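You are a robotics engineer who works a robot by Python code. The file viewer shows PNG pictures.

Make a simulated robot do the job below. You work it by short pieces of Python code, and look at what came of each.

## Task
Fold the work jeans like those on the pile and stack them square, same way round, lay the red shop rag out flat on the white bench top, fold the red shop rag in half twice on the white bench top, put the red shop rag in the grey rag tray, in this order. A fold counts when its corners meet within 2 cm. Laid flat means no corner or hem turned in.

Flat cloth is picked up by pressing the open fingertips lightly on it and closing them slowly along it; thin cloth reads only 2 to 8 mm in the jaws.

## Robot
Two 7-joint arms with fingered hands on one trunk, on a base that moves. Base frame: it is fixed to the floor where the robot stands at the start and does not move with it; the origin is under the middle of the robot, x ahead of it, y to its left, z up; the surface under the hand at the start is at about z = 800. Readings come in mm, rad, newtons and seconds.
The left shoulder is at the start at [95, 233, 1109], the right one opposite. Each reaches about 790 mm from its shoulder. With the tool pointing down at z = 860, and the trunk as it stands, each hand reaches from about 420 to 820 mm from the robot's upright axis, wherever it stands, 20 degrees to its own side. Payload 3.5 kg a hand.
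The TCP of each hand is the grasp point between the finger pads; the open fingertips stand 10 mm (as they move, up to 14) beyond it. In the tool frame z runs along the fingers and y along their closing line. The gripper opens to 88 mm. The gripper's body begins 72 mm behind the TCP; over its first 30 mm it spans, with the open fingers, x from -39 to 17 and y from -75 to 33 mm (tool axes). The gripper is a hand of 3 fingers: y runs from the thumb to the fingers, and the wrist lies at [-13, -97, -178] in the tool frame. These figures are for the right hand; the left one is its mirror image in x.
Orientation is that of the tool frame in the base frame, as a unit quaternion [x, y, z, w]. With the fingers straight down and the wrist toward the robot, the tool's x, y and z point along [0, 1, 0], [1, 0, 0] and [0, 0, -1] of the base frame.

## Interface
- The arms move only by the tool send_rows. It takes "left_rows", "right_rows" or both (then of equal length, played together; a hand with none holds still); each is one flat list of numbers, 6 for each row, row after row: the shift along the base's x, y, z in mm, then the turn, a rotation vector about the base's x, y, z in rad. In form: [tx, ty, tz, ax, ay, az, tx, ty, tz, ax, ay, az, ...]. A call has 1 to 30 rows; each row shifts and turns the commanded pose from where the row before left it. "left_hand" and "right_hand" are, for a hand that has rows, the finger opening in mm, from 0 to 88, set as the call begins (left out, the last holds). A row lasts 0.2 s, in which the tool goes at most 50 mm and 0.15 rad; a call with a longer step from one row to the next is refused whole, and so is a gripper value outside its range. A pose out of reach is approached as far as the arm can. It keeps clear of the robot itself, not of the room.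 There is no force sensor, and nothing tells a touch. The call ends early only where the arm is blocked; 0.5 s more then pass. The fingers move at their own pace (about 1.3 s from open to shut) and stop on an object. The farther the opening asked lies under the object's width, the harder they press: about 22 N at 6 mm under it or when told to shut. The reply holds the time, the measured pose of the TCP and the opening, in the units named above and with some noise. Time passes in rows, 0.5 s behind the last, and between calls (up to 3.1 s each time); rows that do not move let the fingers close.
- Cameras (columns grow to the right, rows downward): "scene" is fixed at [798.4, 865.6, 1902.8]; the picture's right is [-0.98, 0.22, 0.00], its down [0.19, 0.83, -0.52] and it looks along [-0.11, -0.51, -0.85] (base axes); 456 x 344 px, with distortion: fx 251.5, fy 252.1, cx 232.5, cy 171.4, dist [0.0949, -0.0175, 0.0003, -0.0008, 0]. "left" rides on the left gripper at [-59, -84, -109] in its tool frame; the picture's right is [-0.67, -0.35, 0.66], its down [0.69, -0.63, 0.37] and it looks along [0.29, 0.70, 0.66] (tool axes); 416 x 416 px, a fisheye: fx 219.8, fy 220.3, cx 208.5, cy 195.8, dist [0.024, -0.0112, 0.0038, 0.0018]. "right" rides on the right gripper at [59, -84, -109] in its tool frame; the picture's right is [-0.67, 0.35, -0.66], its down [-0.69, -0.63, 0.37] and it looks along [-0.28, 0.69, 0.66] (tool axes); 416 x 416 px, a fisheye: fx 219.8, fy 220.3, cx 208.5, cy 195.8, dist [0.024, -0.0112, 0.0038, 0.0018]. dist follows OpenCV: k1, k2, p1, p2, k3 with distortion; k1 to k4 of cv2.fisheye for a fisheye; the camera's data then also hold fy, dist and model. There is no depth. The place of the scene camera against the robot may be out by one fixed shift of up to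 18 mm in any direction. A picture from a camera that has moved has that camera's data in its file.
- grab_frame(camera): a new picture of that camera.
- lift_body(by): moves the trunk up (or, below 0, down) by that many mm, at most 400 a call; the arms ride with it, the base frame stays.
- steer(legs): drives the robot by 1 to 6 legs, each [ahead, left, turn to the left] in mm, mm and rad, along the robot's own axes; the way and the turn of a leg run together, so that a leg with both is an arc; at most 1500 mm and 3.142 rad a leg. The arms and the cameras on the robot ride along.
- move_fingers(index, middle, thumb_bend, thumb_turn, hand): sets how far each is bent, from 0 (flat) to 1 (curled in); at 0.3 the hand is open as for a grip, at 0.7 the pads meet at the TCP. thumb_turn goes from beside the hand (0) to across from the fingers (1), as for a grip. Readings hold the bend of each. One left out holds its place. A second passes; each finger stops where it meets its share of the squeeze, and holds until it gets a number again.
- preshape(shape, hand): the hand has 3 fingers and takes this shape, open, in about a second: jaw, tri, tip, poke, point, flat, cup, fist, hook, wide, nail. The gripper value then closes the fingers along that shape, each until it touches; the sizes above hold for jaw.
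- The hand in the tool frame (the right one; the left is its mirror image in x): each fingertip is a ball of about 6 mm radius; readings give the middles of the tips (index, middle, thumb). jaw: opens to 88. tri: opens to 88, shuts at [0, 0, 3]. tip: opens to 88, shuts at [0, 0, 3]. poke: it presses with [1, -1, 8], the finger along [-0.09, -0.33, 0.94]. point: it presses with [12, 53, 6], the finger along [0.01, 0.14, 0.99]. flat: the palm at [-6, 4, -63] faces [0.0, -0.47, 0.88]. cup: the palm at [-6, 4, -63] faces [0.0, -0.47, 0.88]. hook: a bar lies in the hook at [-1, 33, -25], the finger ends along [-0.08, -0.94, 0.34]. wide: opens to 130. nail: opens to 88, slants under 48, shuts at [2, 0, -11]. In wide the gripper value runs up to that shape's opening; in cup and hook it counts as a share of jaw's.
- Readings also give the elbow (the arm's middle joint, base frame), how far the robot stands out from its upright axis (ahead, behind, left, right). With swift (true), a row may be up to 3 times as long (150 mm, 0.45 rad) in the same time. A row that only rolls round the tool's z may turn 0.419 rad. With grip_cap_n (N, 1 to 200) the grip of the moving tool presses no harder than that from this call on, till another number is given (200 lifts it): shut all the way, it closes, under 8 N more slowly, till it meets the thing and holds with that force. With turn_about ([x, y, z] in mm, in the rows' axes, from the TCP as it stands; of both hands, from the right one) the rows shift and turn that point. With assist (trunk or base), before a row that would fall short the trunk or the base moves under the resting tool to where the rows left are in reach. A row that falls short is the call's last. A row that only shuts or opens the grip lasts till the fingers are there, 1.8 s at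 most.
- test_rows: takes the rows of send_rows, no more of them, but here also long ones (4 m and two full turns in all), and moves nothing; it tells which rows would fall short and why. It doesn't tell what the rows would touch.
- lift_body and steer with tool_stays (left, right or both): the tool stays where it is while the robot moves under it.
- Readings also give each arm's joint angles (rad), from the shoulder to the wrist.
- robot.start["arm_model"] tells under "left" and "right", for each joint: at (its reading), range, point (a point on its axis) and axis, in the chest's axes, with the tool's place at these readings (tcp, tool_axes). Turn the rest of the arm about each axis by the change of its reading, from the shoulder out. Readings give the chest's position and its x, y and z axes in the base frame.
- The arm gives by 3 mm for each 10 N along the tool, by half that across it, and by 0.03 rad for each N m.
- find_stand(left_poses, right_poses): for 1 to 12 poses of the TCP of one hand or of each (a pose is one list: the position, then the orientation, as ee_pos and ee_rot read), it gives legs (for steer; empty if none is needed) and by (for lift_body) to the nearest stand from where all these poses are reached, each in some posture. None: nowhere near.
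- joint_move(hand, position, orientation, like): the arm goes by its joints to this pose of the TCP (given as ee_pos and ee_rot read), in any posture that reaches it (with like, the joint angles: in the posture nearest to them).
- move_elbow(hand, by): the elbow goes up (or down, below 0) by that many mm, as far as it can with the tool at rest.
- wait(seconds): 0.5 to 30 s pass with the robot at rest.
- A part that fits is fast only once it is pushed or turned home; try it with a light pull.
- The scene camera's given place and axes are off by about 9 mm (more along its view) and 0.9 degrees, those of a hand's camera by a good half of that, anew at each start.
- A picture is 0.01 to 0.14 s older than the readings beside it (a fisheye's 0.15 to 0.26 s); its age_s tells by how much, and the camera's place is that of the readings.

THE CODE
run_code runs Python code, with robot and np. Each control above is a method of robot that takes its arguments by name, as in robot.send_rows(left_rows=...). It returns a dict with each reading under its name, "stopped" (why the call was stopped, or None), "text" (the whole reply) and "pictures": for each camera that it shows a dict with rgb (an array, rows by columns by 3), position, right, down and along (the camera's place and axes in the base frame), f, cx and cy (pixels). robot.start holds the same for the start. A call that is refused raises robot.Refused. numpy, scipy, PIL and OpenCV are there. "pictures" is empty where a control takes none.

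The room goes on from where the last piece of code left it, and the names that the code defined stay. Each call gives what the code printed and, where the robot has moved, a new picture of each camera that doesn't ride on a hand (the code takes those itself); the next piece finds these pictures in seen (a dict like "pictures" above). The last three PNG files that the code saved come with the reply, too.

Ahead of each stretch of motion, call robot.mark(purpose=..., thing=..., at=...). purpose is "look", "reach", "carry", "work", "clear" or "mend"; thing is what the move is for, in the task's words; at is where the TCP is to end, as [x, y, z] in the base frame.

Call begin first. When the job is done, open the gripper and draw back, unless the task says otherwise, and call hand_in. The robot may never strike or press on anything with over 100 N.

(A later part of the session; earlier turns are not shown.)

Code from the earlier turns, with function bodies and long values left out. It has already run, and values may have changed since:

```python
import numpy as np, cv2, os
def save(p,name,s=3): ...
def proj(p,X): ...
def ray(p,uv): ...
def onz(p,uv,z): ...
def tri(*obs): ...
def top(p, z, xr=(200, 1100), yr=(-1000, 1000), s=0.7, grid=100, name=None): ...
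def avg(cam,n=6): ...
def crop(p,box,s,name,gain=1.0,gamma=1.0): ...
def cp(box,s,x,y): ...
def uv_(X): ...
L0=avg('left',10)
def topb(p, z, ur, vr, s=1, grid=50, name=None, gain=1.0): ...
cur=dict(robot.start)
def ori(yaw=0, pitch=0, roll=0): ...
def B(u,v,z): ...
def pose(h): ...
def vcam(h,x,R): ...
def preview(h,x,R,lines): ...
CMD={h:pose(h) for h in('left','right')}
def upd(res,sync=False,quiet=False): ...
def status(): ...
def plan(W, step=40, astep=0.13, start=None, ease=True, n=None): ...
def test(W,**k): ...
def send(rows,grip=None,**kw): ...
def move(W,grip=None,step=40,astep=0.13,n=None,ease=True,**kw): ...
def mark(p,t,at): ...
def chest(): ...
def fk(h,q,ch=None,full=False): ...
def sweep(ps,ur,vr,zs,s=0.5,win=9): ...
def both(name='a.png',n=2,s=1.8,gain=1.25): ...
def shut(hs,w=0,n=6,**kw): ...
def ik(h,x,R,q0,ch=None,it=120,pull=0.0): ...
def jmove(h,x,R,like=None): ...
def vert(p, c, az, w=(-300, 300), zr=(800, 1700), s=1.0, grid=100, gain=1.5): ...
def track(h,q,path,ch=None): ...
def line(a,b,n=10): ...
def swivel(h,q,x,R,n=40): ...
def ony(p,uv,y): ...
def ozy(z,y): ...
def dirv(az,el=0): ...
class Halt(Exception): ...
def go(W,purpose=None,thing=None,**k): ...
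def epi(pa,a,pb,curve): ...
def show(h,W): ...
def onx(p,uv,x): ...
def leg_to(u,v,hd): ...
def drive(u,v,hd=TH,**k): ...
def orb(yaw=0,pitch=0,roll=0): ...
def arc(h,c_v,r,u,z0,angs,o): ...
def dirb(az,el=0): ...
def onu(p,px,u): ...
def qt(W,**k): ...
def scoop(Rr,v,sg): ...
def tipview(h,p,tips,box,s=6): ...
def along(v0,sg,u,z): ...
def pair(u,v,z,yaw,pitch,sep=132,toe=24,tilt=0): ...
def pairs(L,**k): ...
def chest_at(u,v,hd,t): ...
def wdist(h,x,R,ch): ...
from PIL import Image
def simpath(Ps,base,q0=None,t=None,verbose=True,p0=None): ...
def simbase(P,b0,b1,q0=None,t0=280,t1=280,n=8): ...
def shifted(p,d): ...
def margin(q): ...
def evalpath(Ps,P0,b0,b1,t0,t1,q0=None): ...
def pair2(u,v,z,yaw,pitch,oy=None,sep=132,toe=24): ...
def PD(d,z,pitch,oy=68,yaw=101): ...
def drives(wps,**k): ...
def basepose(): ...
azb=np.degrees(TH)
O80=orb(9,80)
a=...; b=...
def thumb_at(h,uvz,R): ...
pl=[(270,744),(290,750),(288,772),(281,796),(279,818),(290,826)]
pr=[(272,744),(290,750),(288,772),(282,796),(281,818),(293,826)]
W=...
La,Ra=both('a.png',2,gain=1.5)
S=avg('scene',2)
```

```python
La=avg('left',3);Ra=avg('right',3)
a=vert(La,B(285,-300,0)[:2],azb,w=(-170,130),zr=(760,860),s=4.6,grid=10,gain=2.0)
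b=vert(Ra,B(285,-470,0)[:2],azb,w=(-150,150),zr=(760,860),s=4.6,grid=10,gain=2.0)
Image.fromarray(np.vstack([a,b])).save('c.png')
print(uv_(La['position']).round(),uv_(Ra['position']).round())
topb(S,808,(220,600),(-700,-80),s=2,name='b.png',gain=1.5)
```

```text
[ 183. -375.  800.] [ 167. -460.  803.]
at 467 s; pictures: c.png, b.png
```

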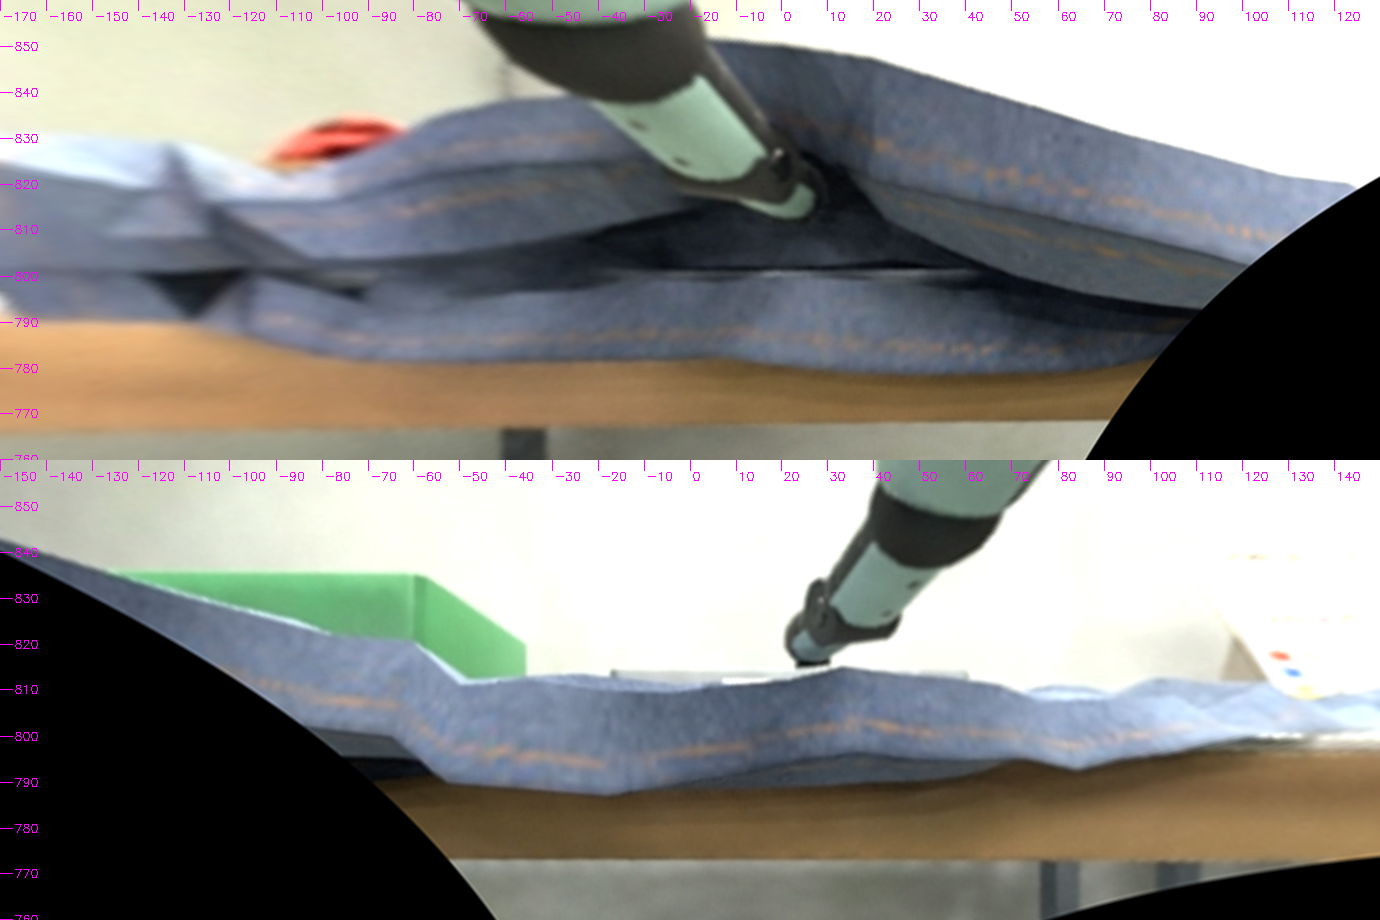

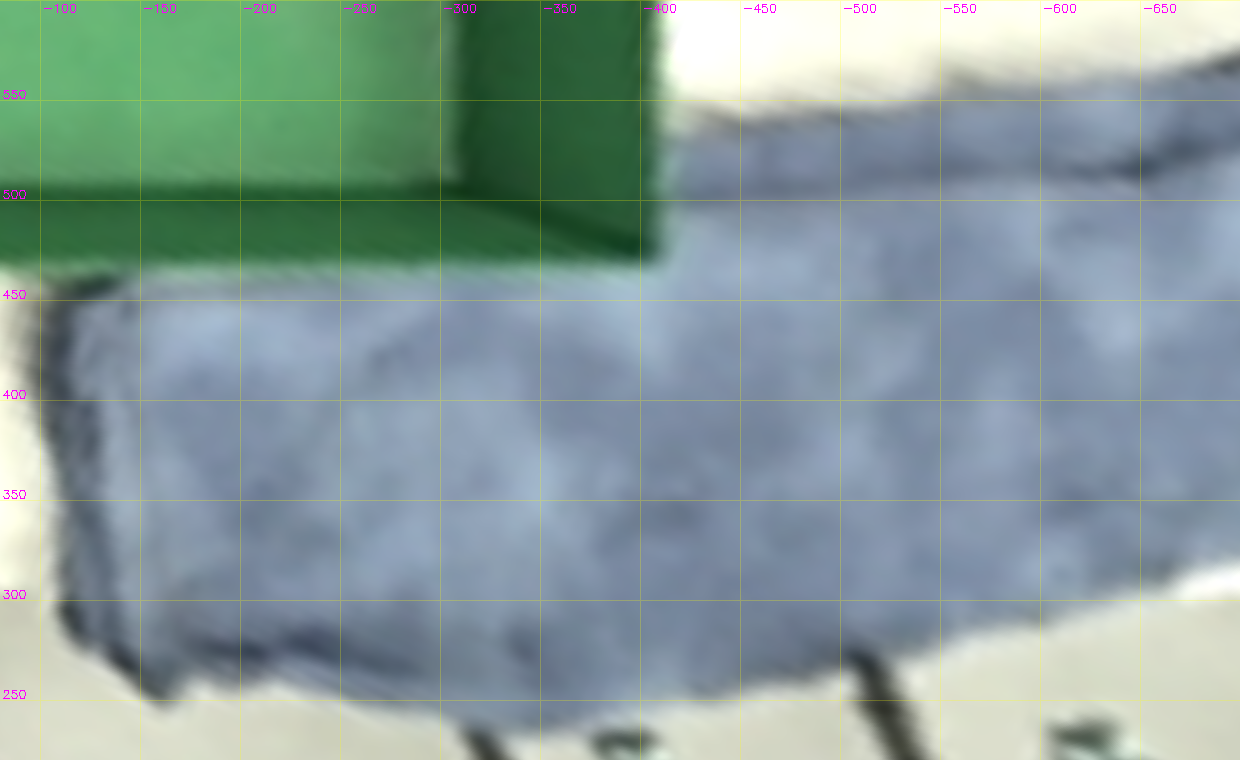

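```python
pr=[(256,-490,820),(246,-475,790),(262,-466,768),(287,-466,772),(288,-466,800),(292,-466,824)]
pl=[(291,-290,826),(293,-275,826),(295,-255,826),(297,-238,825),(299,-222,824),(301,-208,824)]
W={'left':[(thumb_at('left',p,O80),O80) for p in pl],'right':[(thumb_at('right',p,O80),O80) for p in pr]}
go(W,'reach','work jeans',step=13)
status()
La,Ra=both('a.png',2,gain=1.5)
```

```text
left [ 330.4 -165.6  863.6] bench [ 305.2 -208.4  863.6] w 68.8 err [-0.8 -0.8 -2.6] 0.004 elbow [-118.4, -84.3, 781.2] q [ 0.67  0.23 -0.57  1.53 -1.43 -0.93  2.07]
right [ 356.1 -420.   861.9] bench [ 296.6 -463.9  861.9] w 70.6 err [-0.3  1.4 -2.7] 0.005 elbow [-28.8, -691.9, 769.8] q [ 0.42  0.42 -0.39  1.81 -1.53 -0.67  2.13]
t 470.5 base [-285.9, -410.5, 0.262] trunk [-140.0, 315.0] chest [-232.2, -393.3, 1054.7]
at 471 s; pictures: scene, a.png
```

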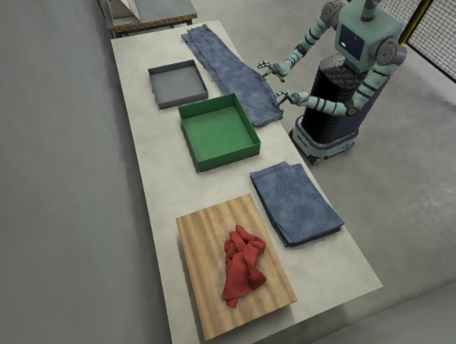

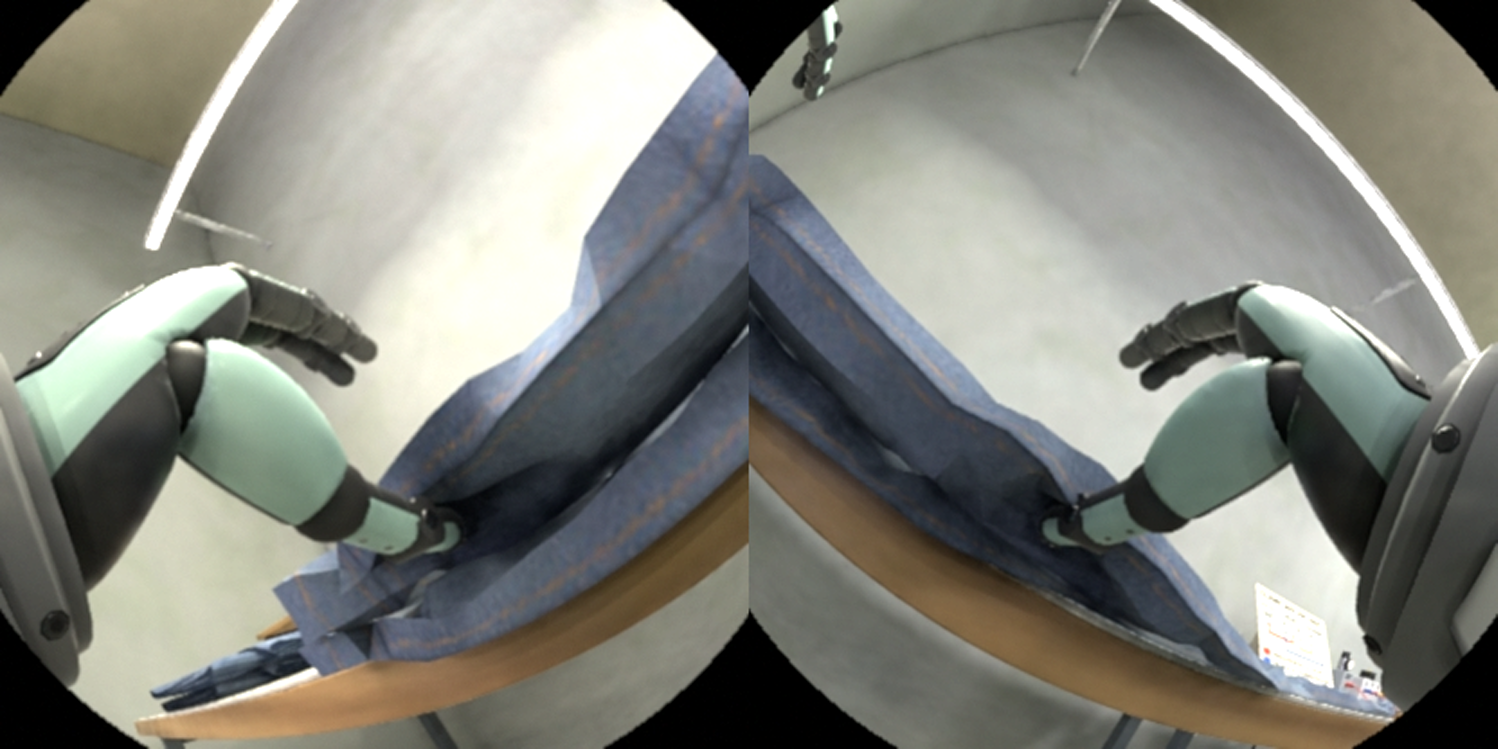

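```python
d=B(5,0,0)-B(0,0,0)
rows=np.zeros((8,6));rows[:5,:3]=(d+[0,0,-24])/5
send({'left':rows,'right':rows.copy()},grip={'left':0,'right':0},grip_cap_n=10)
status()
La,Ra=both('a.png',2,gain=1.5)
S=avg('scene',3);topb(S,815,(220,600),(-700,-80),s=2,name='b.png',gain=1.5)
```

```text
left [ 333.9 -163.7  841.6] bench [ 309.  -207.   841.6] w 17.6 err [-2.2  0.4 -0.6] 0.005 elbow [-115.8, -86.9, 783.3] q [ 0.68  0.22 -0.59  1.44 -1.49 -0.97  2.19]
right [ 361.  -419.5  839.9] bench [ 301.5 -464.1  839.9] w 18.6 err [-0.3  1.2 -0.7] 0.005 elbow [-22.8, -690.7, 772.1] q [ 0.43  0.42 -0.42  1.72 -1.61 -0.73  2.27]
t 472.6 base [-285.9, -410.5, 0.262] trunk [-140.0, 315.0] chest [-232.1, -393.3, 1054.7]
at 474 s; pictures: scene, a.png, b.png
```

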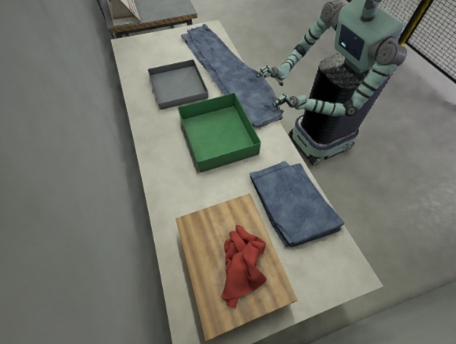

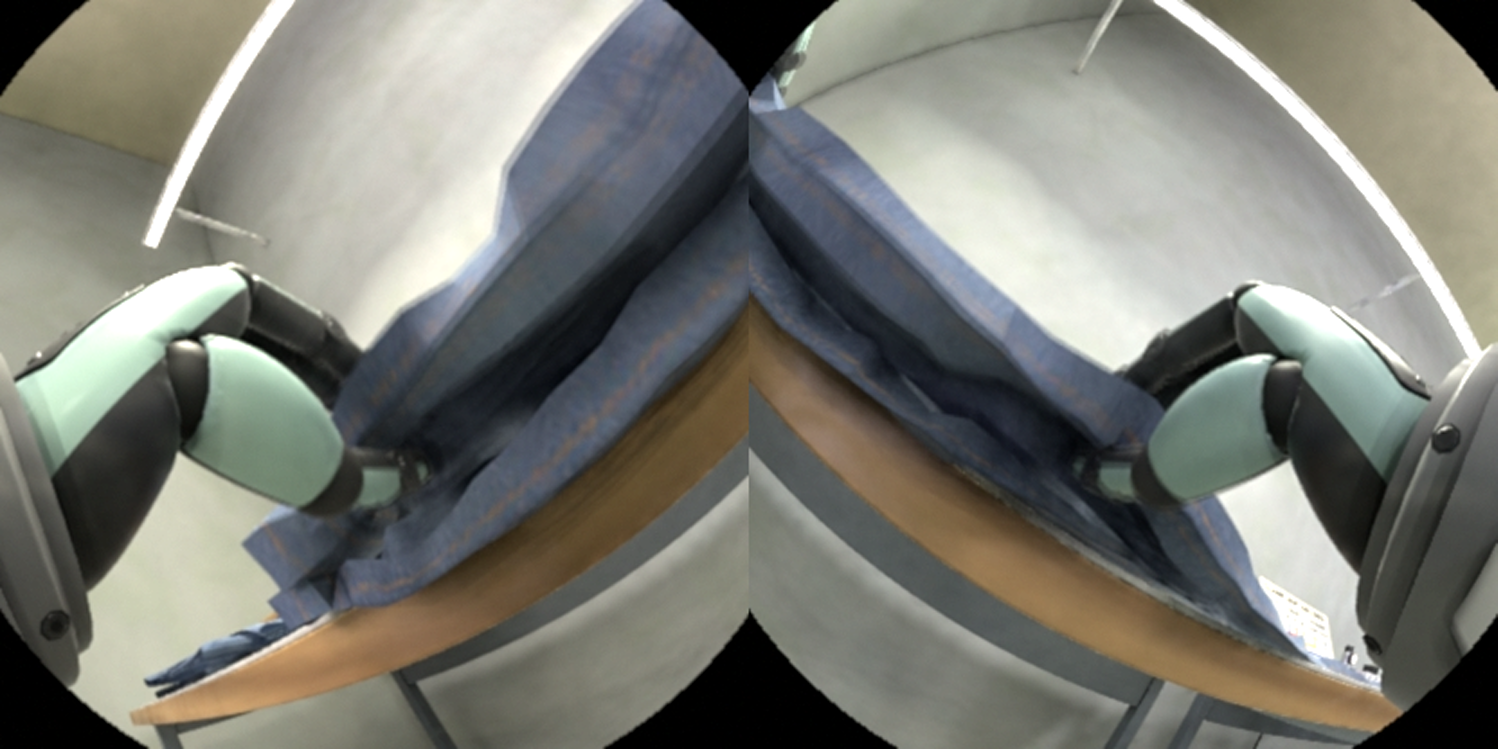

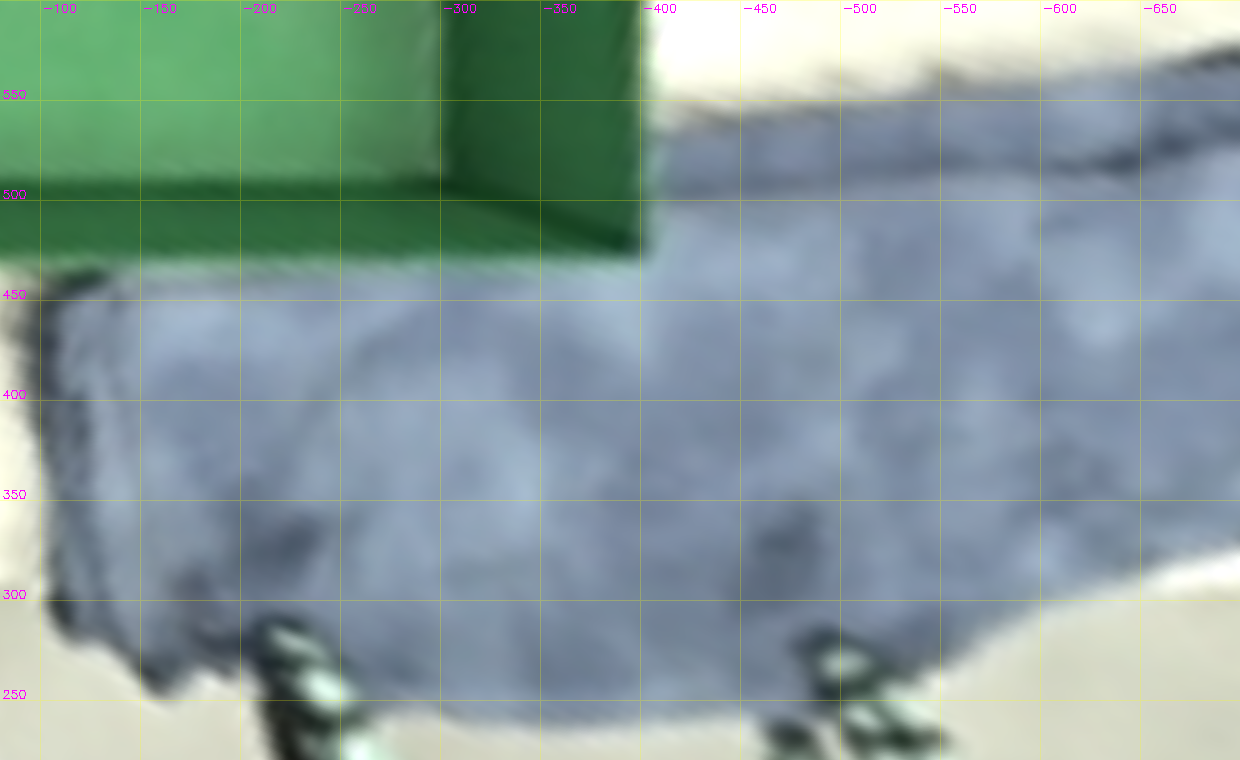

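```python
G={'left':np.array([303,-208.]),'right':np.array([297,-465.])};RAD={'left':189,'right':239};nn=np.array([0.986,0.168])
def HP(h,d,z,pitch): 
    p=G[h]+nn*d;return (B(p[0],p[1],z),orb(9,pitch))
def arc(h,th,k,pitch,sh=0):
    r=RAD[h];t=np.radians(th);return HP(h,r+sh-k*r*np.cos(t),810+k*r*np.sin(t),pitch)
mark('work','work jeans',arc('left',95,0.88,70,15)[0])
drives([(-243,-357,7.3)],tool_stays='both')
status()
W={h:[arc(h,25,0.95,80),arc(h,50,0.93,78),arc(h,75,0.93,74,5),arc(h,93,0.88,70,12)] for h in G}
go(W,step=20)
status()
La,Ra=both('a.png',2,gain=1.5)
S=avg('scene',3);crop(S,(170,10,310,150),7,'b.png',gain=1.5)
```

```text
base at [-239. -355.] hd 7.1 []
left [ 334.  -164.   841.1] bench [ 309.  -207.3  841.1] w 0.2 err [0. 0. 0.] 0.0 elbow [-100.5, -61.1, 758.4] q [ 0.44  0.27 -0.68  1.78 -1.48 -1.03  2.04]
right [ 360.9 -419.4  839.8] bench [ 301.5 -464.   839.8] w 0.0 err [0. 0. 0.] 0.0 elbow [-5.6, -707.0, 765.4] q [ 0.17  0.45 -0.47  2.02 -1.63 -0.78  2.19]
t 476.9 base [-189.6, -384.1, 0.259] trunk [-140.0, 315.0] chest [-140.9, -371.2, 1054.1]
left [ 531.4 -102.7  974.5] bench [ 512.8 -173.   974.5] w 0.2 err [ 3.1  0.2 -1.6] 0.009 elbow [76.9, -61.9, 852.7] q [ 1.05  0.23 -0.36  1.38 -0.83 -0.74  1.48]
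right [ 607.3 -343.6 1018.9] bench [ 555.8 -421.9 1018.9] w 0.0 err [ 0.6 -0.8 -1.1] 0.003 elbow [226.3, -600.3, 883.2] q [ 1.07  0.47 -0.31  1.46 -0.48 -0.63  1.31]
t 481.2 base [-189.7, -384.1, 0.259] trunk [-140.0, 315.0] chest [-137.7, -370.9, 1055.4]
at 481 s; pictures: scene, a.png, b.png
```

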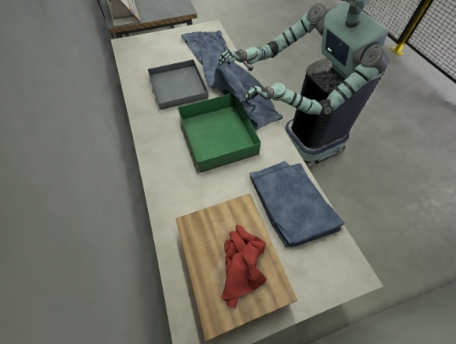

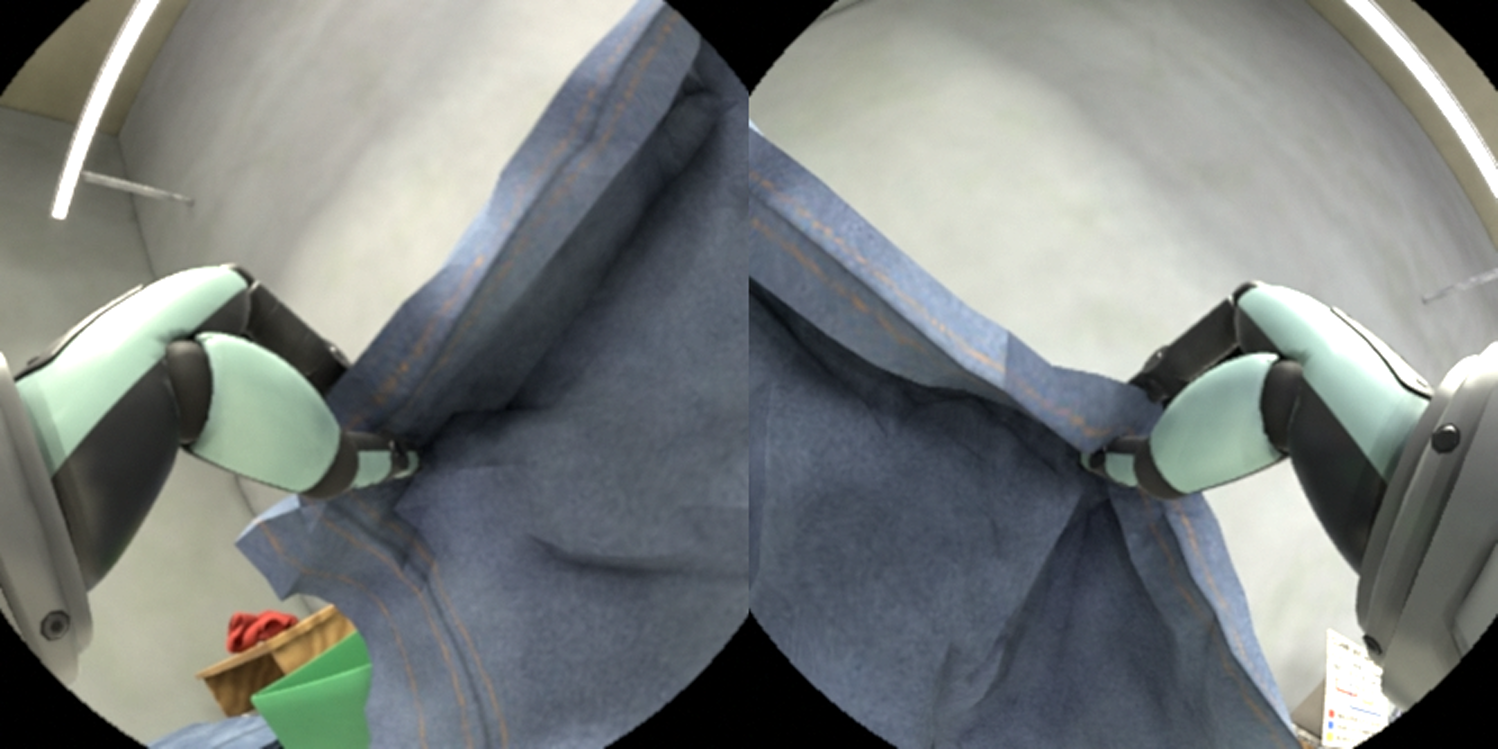

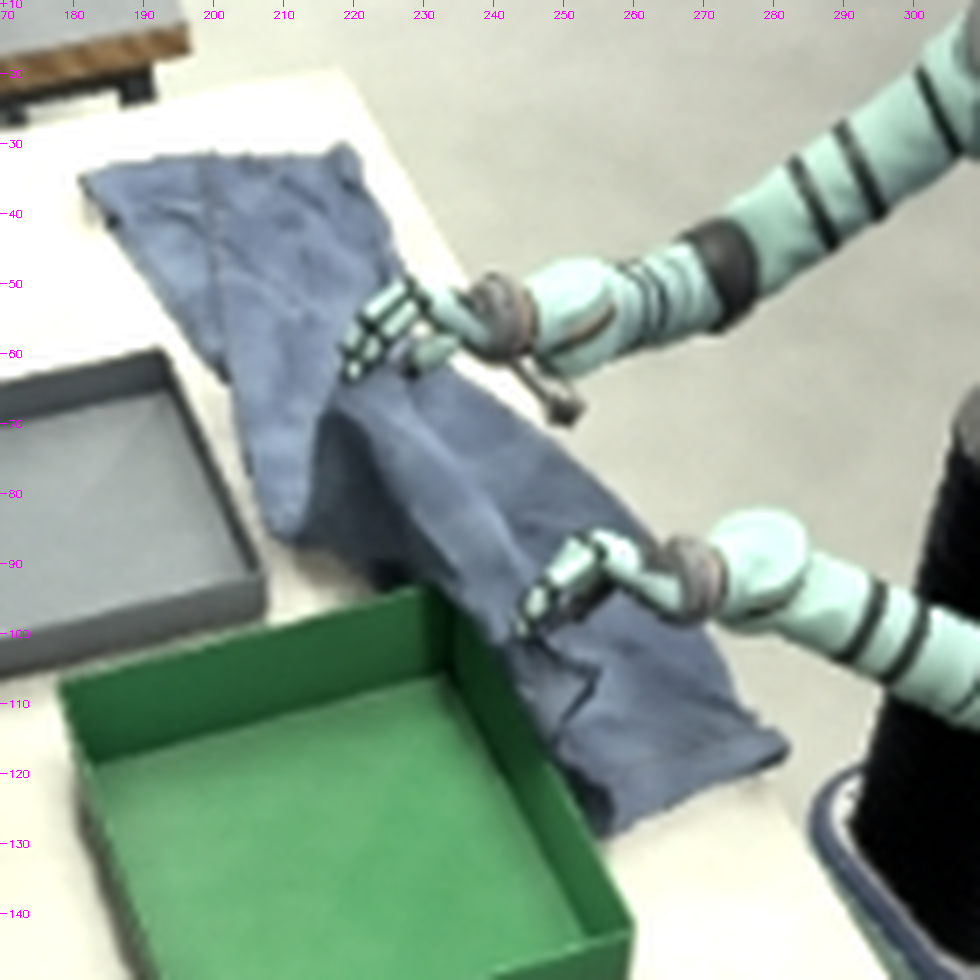

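```python
status()
S=avg('scene',5)
topb(S,803,(220,660),(-1200,-60),s=1.3,name='b.png',gain=1.5)
topb(S,800,(230,420),(-650,-80),s=2.6,grid=20,name='c.png',gain=1.5)
```

```text
left [ 531.4 -102.7  974.5] bench [ 512.8 -173.   974.5] w 0.2 err [ 3.1  0.2 -1.6] 0.009 elbow [76.9, -61.9, 852.7] q [ 1.05  0.23 -0.36  1.38 -0.83 -0.74  1.48]
right [ 607.3 -343.6 1018.9] bench [ 555.8 -421.9 1018.9] w 0.0 err [ 0.6 -0.8 -1.1] 0.003 elbow [226.3, -600.3, 883.2] q [ 1.07  0.47 -0.31  1.46 -0.48 -0.63  1.31]
t 481.2 base [-189.7, -384.1, 0.259] trunk [-140.0, 315.0] chest [-137.7, -370.9, 1055.4]
at 481 s; pictures: b.png, c.png
```

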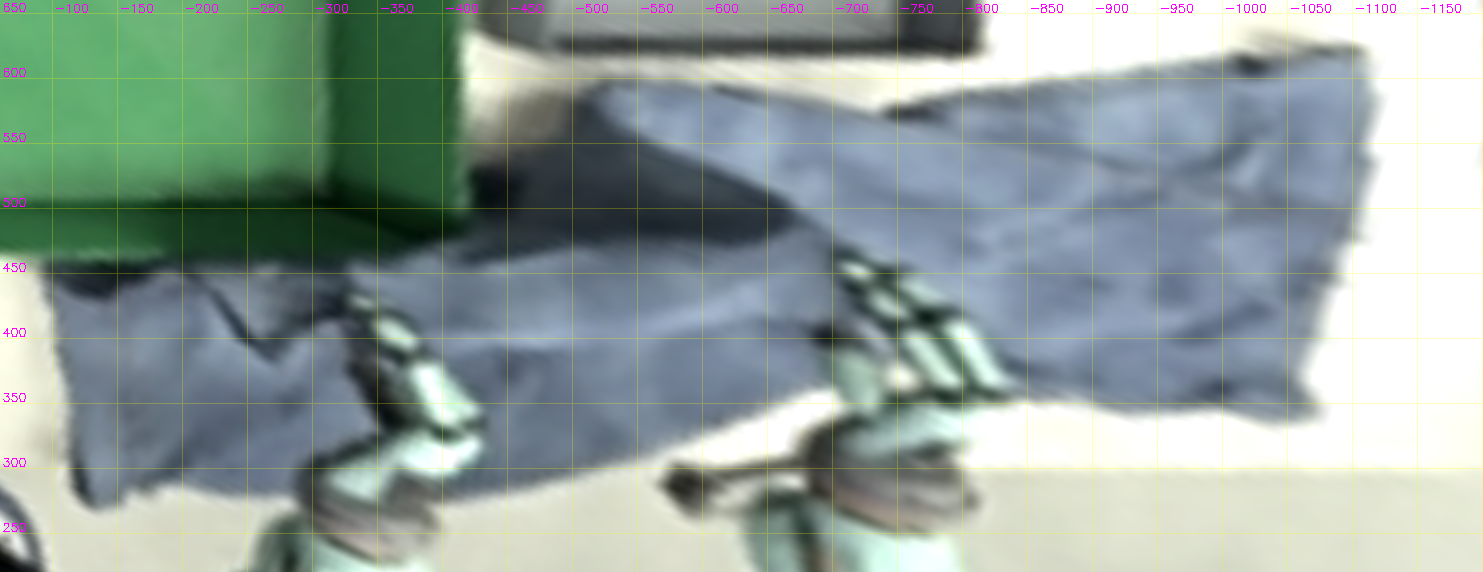

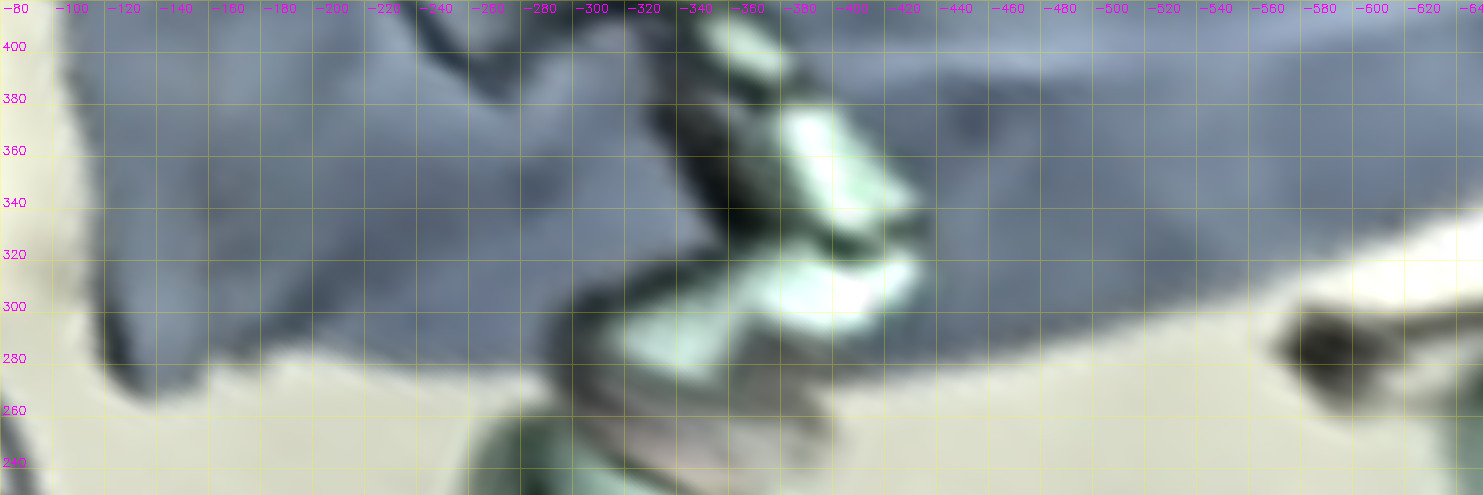

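```python
D={'left':23,'right':32}
def arc2(h,th,k,pitch,dv=8):
    r=RAD[h]-D[h]/2;t=np.radians(th);p=G[h]+nn*(RAD[h]+D[h]/2-k*r*np.cos(t))
    return (B(p[0],p[1]+dv,812+k*r*np.sin(t)),orb(9,pitch))
W={h:[arc2(h,72,0.84,70),arc2(h,48,0.80,70),arc2(h,24,0.88,70),arc2(h,5,1.0,70)] for h in G}
for h in W: print([uv_(p).round() for p,r in W[h]])
go(W,'work','work jeans',step=17)
status()
La,Ra=both('a.png',2,gain=1.5)
S=avg('scene',4);topb(S,810,(220,660),(-1200,-60),s=1.3,name='b.png',gain=1.5)
```

```text
[array([ 455., -174.,  954.]), array([ 407., -182.,  918.]), array([ 360., -190.,  876.]), array([ 326., -196.,  828.])]
[array([ 491., -424.,  990.]), array([ 431., -434.,  945.]), array([ 372., -444.,  892.]), array([ 329., -452.,  831.])]
left [ 349.5 -150.6  825.8] bench [ 326.2 -196.1  825.8] w 0.2 err [-0.2 -0.1 -1.7] 0.007 elbow [-99.3, -70.5, 753.3] q [ 0.42  0.22 -0.58  1.83 -1.25 -0.88  1.76]
right [ 387.7 -402.5  831.2] bench [ 330.3 -450.8  831.2] w 0.0 err [ 0.8  0.8 -0.2] 0.003 elbow [0.3, -674.5, 756.5] q [ 0.22  0.35 -0.39  2.03 -1.27 -0.61  1.73]
t 485.7 base [-189.6, -384.1, 0.259] trunk [-140.0, 315.0] chest [-140.2, -370.5, 1056.2]
at 486 s; pictures: scene, a.png, b.png
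```

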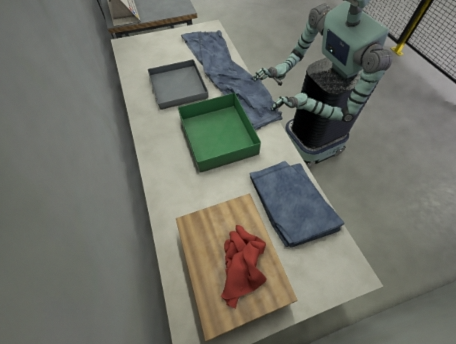

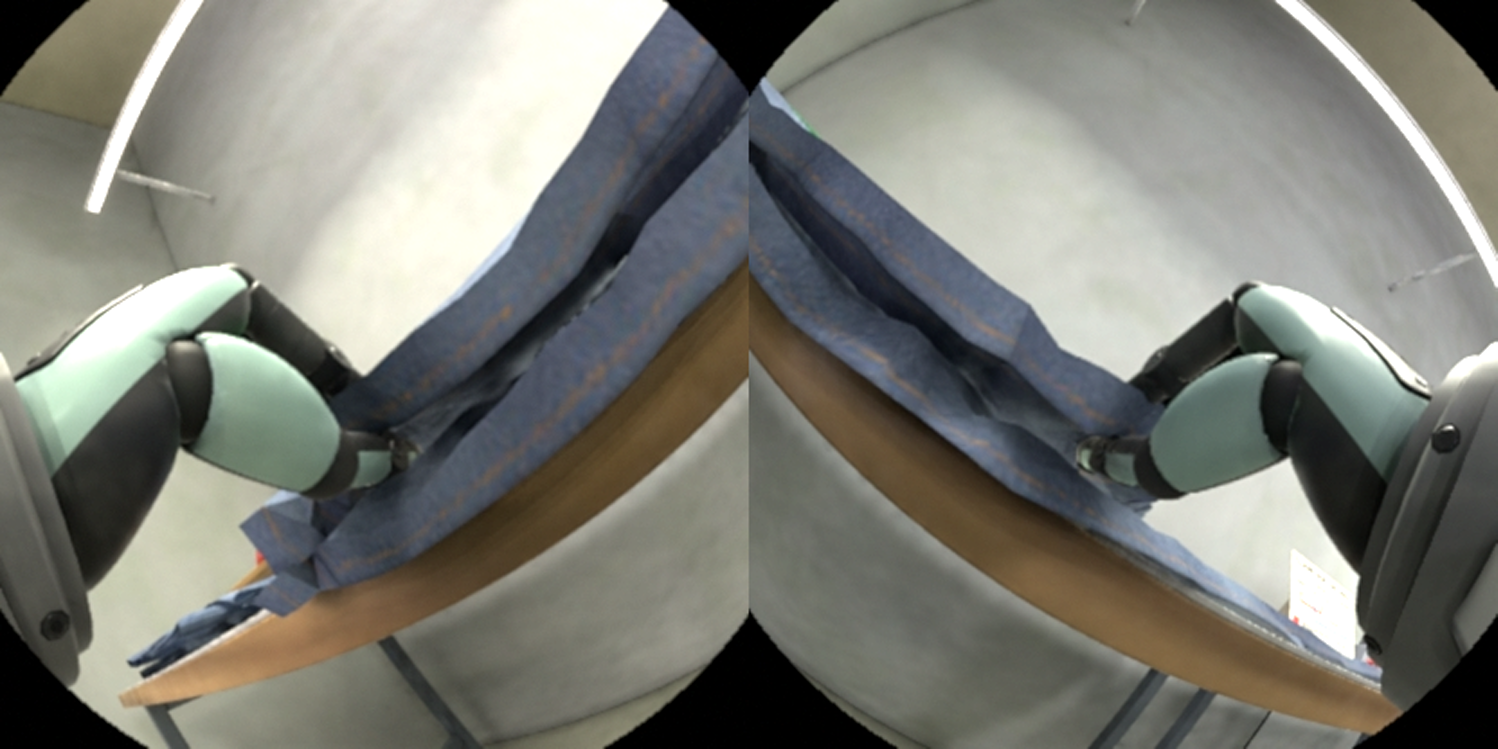

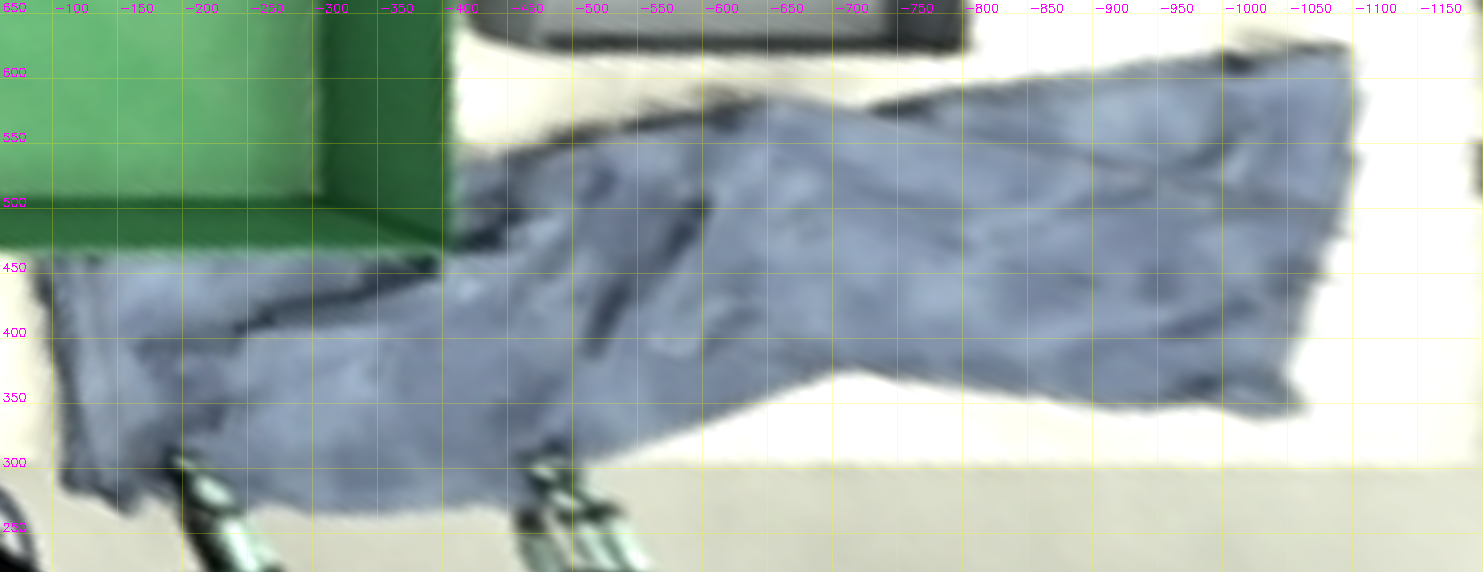

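```python
mark('clear','work jeans',B(230,-200,860))
yv=orb(9,70).apply([0,1,0])
rows=np.zeros((4,6));rows[:3,:3]=yv*19/3
send({'left':rows,'right':rows.copy()},grip={'left':46,'right':46})
W={h:[(CMD[h][0]+B(-30,-4,1),None),(CMD[h][0]+B(-62,-8,3),None),(CMD[h][0]+B(-95,-10,40),orb(9,55))] for h in CMD}
go(W,step=16)
status()
La,Ra=both('a.png',2,gain=1.5)
S=avg('scene',4);topb(S,810,(220,660),(-1200,-60),s=1.3,name='b.png',gain=1.5)
```

```text
right hand would fall short: row 9 (row 9: joint 4 at its end (1 is at the shoulder); short by 8.0 mm and 0.035 rad; the last pose is in reach with the trunk moved by 50.0 mm; with assist the robot looks for a place from which the rows are in reach)
left fingertips at the last pose, as now bent (base frame): [[284.0, -171.0, 906.0], [280.0, -158.0, 906.0], [251.0, -176.0, 858.0]]
right fingertips at the last pose, as now bent (base frame): [[318.0, -414.0, 911.0], [321.0, -427.0, 911.0], [286.0, -429.0, 863.0]]
Traceback (most recent call last):
  File "code152", line 6, in <module>
    go(W,step=16)
    ~~^^^^^^^^^^^
  File "code48", line 8, in go
    if 'every row is in reach' not in t: print(t); raise Halt('not in reach')
                                                   ^^^^^^^^^^^^^^^^^^^^^^^^^^
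Halt: not in reach
at 487 s; pictures: scene
```

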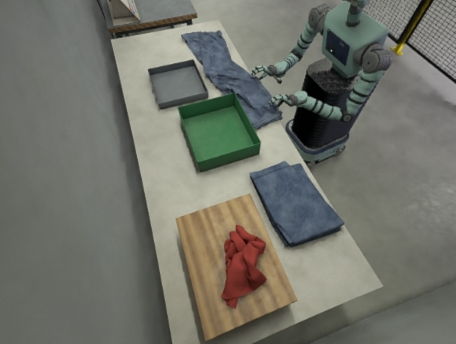

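```python
W={h:[(CMD[h][0]+B(-30,-4,1),None),(CMD[h][0]+B(-60,-8,3),None),(CMD[h][0]+B(-66,-9,30),None)] for h in CMD}
go(W,'clear','work jeans',step=16)
status()
La,Ra=both('a.png',2,gain=1.5)
S=avg('scene',4);topb(S,810,(220,660),(-1200,-60),s=1.3,name='b.png',gain=1.5)
topb(L0,832,(290,640),(140,600),s=2.6,name='c.png',gain=1.7)
```

```text
left [ 292.4 -166.4  875.5] bench [ 267.5 -204.1  875.5] w 45.4 err [0.7 0.  0.2] 0.006 elbow [-135.0, -72.3, 748.7] q [ 0.31  0.23 -0.63  2.13 -1.1  -0.95  1.5 ]
right [ 328.9 -419.7  877.4] bench [ 269.7 -460.   877.4] w 45.7 err [-0.  -0.5 -1.9] 0.007 elbow [-36.9, -699.4, 764.2] q [ 0.09  0.39 -0.42  2.32 -1.03 -0.68  1.46]
t 488.6 base [-189.6, -384.1, 0.259] trunk [-140.0, 315.0] chest [-140.6, -370.5, 1055.9]
at 489 s; pictures: scene, a.png, b.png, c.png
```

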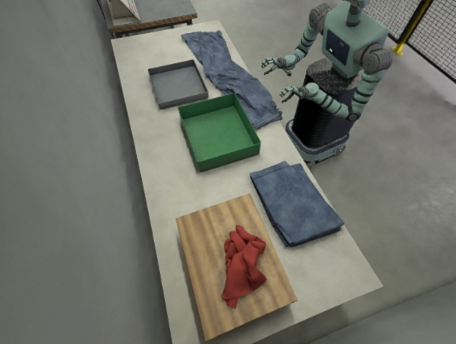

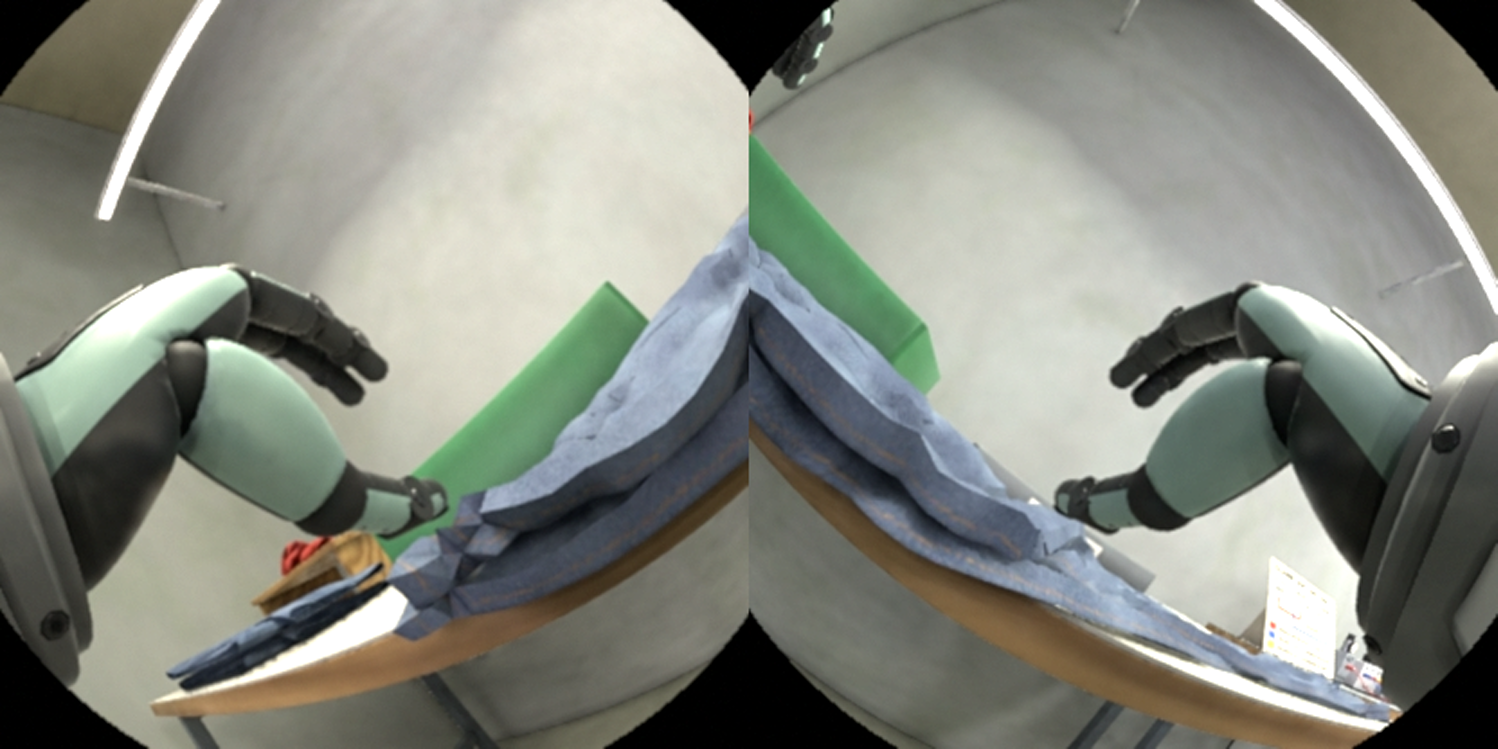

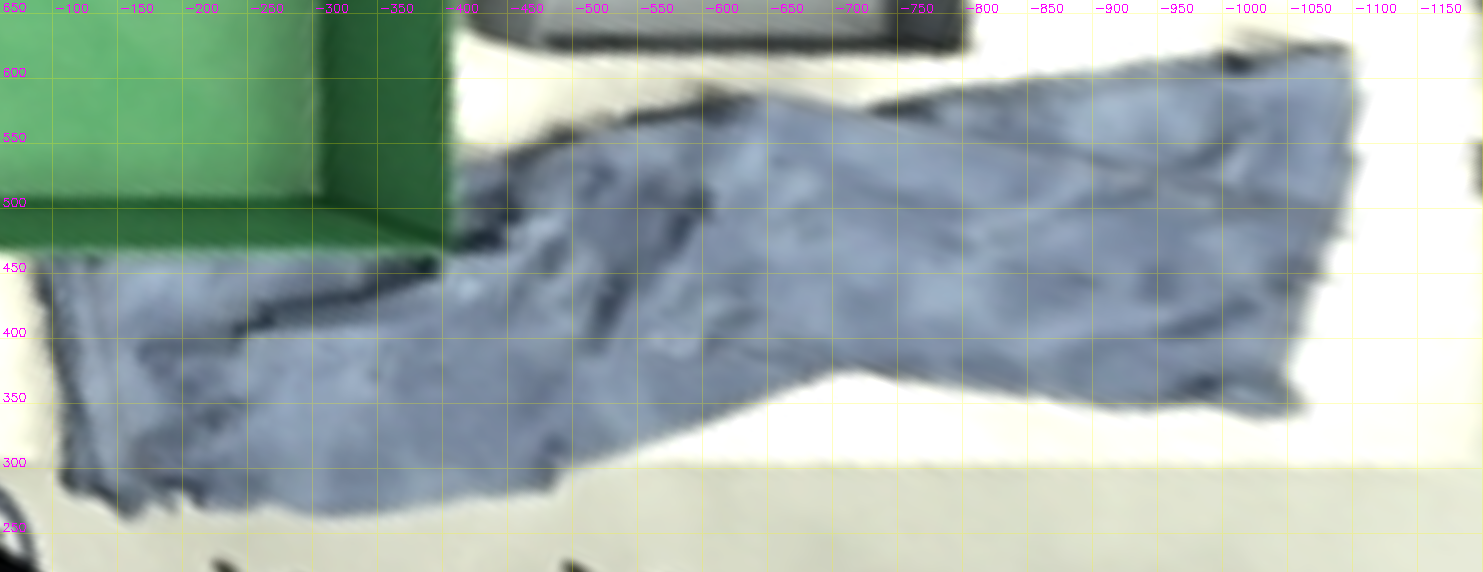

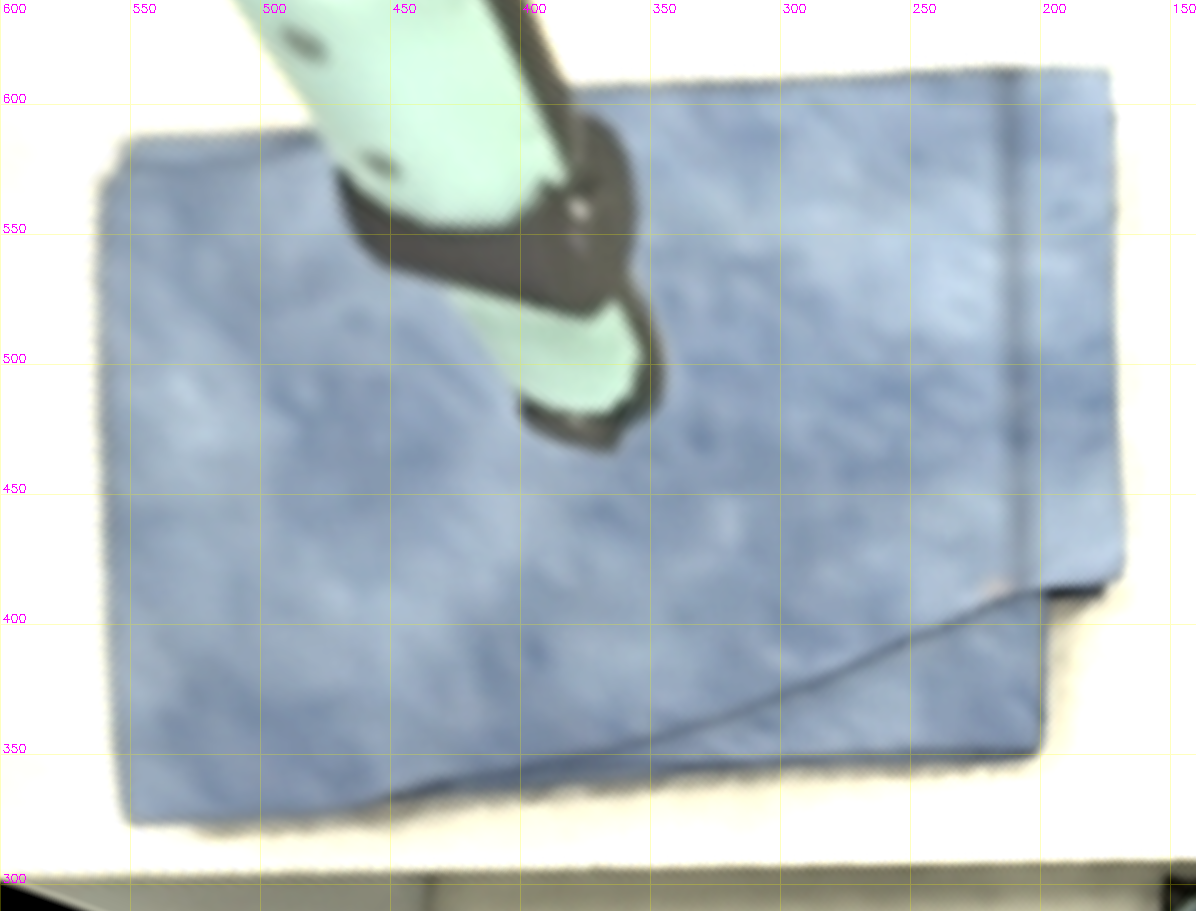

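```python
def sim2(W,base,t,q0=None):
    return simpath([{h:W[h][i] for h in W} for i in range(len(next(iter(W.values()))))],base,q0=q0,t=t)
Wt={'left':[(B(430,-850,1020),orb(-40,25)),(B(380,-1040,930),orb(-100,0)),(B(375,-1050,810),orb(-105,-15)),(B(420,-850,1150),orb(-80,10))],
    'right':[(B(500,-1150,1020),orb(40,25)),(B(480,-1090,930),orb(80,10)),(B(485,-1085,810),orb(75,20)),(B(550,-830,1150),orb(100,-10))]}
for base,t in [((-40,-950,3),120),((-20,-900,8),120)]:
    print(base);sim2(Wt,base,t)
```

```text
(-40, -950, 3)
left [ 430. -850. 1020.] [ 0.75  0.92 -0.74  2.14  0.93 -0.94  0.8 ] 0 0.0 wd 332 elb [ 161. -498. 1088.]
left [  380. -1040.   930.] [ 1.28  0.34 -1.22  1.38  1.93 -1.16 -0.34] 0 0.0 wd 490 elb [ 282. -690. 1129.]
left [  375. -1050.   810.] [ 1.24  0.05 -1.38  0.98  1.8  -1.19 -0.48] 1 0.0 wd 549 elb [ 262. -770. 1094.]
left [ 420. -850. 1150.] [ 1.38  1.05 -0.94  1.76  2.34 -1.25 -0.16] 0 0.0 wd 417 elb [ 226. -514. 1242.]
right [  500. -1150.  1020.] [ 1.11  1.42 -1.29  1.94  0.97 -0.23  0.7 ] 0 0.0 wd 384 elb [  178. -1443.  1233.]
right [  480. -1090.   930.] [ 1.87  0.81 -2.55  1.47  0.55  0.74  0.69] 1 0.0 wd 475 elb [  301. -1276.  1312.]
right [  485. -1085.   810.] [ 1.4   0.73 -2.3   1.16  0.65  0.82  0.43] 0 0.0 wd 531 elb [  301. -1290.  1179.]
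right [ 550. -830. 1150.] [ 1.97  0.02 -1.93  0.13 -0.89  1.77  1.39] 33 0.07 wd 630 elb [  283. -1032.  1286.]
(-20, -900, 8)
left [ 430. -850. 1020.] [ 0.78  0.62 -0.77  2.1   0.88 -1.15  0.81] 0 0.0 wd 339 elb [ 179. -500. 1045.]
left [  380. -1040.   930.] [ 1.29  0.07 -1.16  1.2   1.85 -1.24 -0.33] 0 0.0 wd 518 elb [ 275. -693. 1116.]
left [  375. -1050.   810.] [ 1.26 -0.28 -1.29  0.62  1.77 -1.24 -0.59] 0 0.0 wd 579 elb [ 235. -788. 1094.]
left [ 420. -850. 1150.] [ 1.4   0.78 -0.87  1.73  2.18 -1.32  0.02] 0 0.0 wd 422 elb [ 254. -500. 1218.]
right [  500. -1150.  1020.] [ 1.01  1.71 -1.35  2.03  0.58 -0.01  0.99] 0 0.0 wd 365 elb [  172. -1406.  1273.]
right [  480. -1090.   930.] [ 1.67  1.24 -2.24  1.64 -0.01  0.62  1.02] 0 0.0 wd 446 elb [  292. -1315.  1292.]
right [  485. -1085.   810.] [ 1.12  1.08 -1.87  1.33  0.19  0.69  0.63] 0 0.0 wd 508 elb [  292. -1315.  1165.]
right [ 550. -830. 1150.] [ 2.16  0.32 -2.46  0.7  -0.28  1.49  1.38] 0 0.0 wd 570 elb [  322. -1029.  1364.]
at 489 s; pictures: none, as the robot has not moved
```

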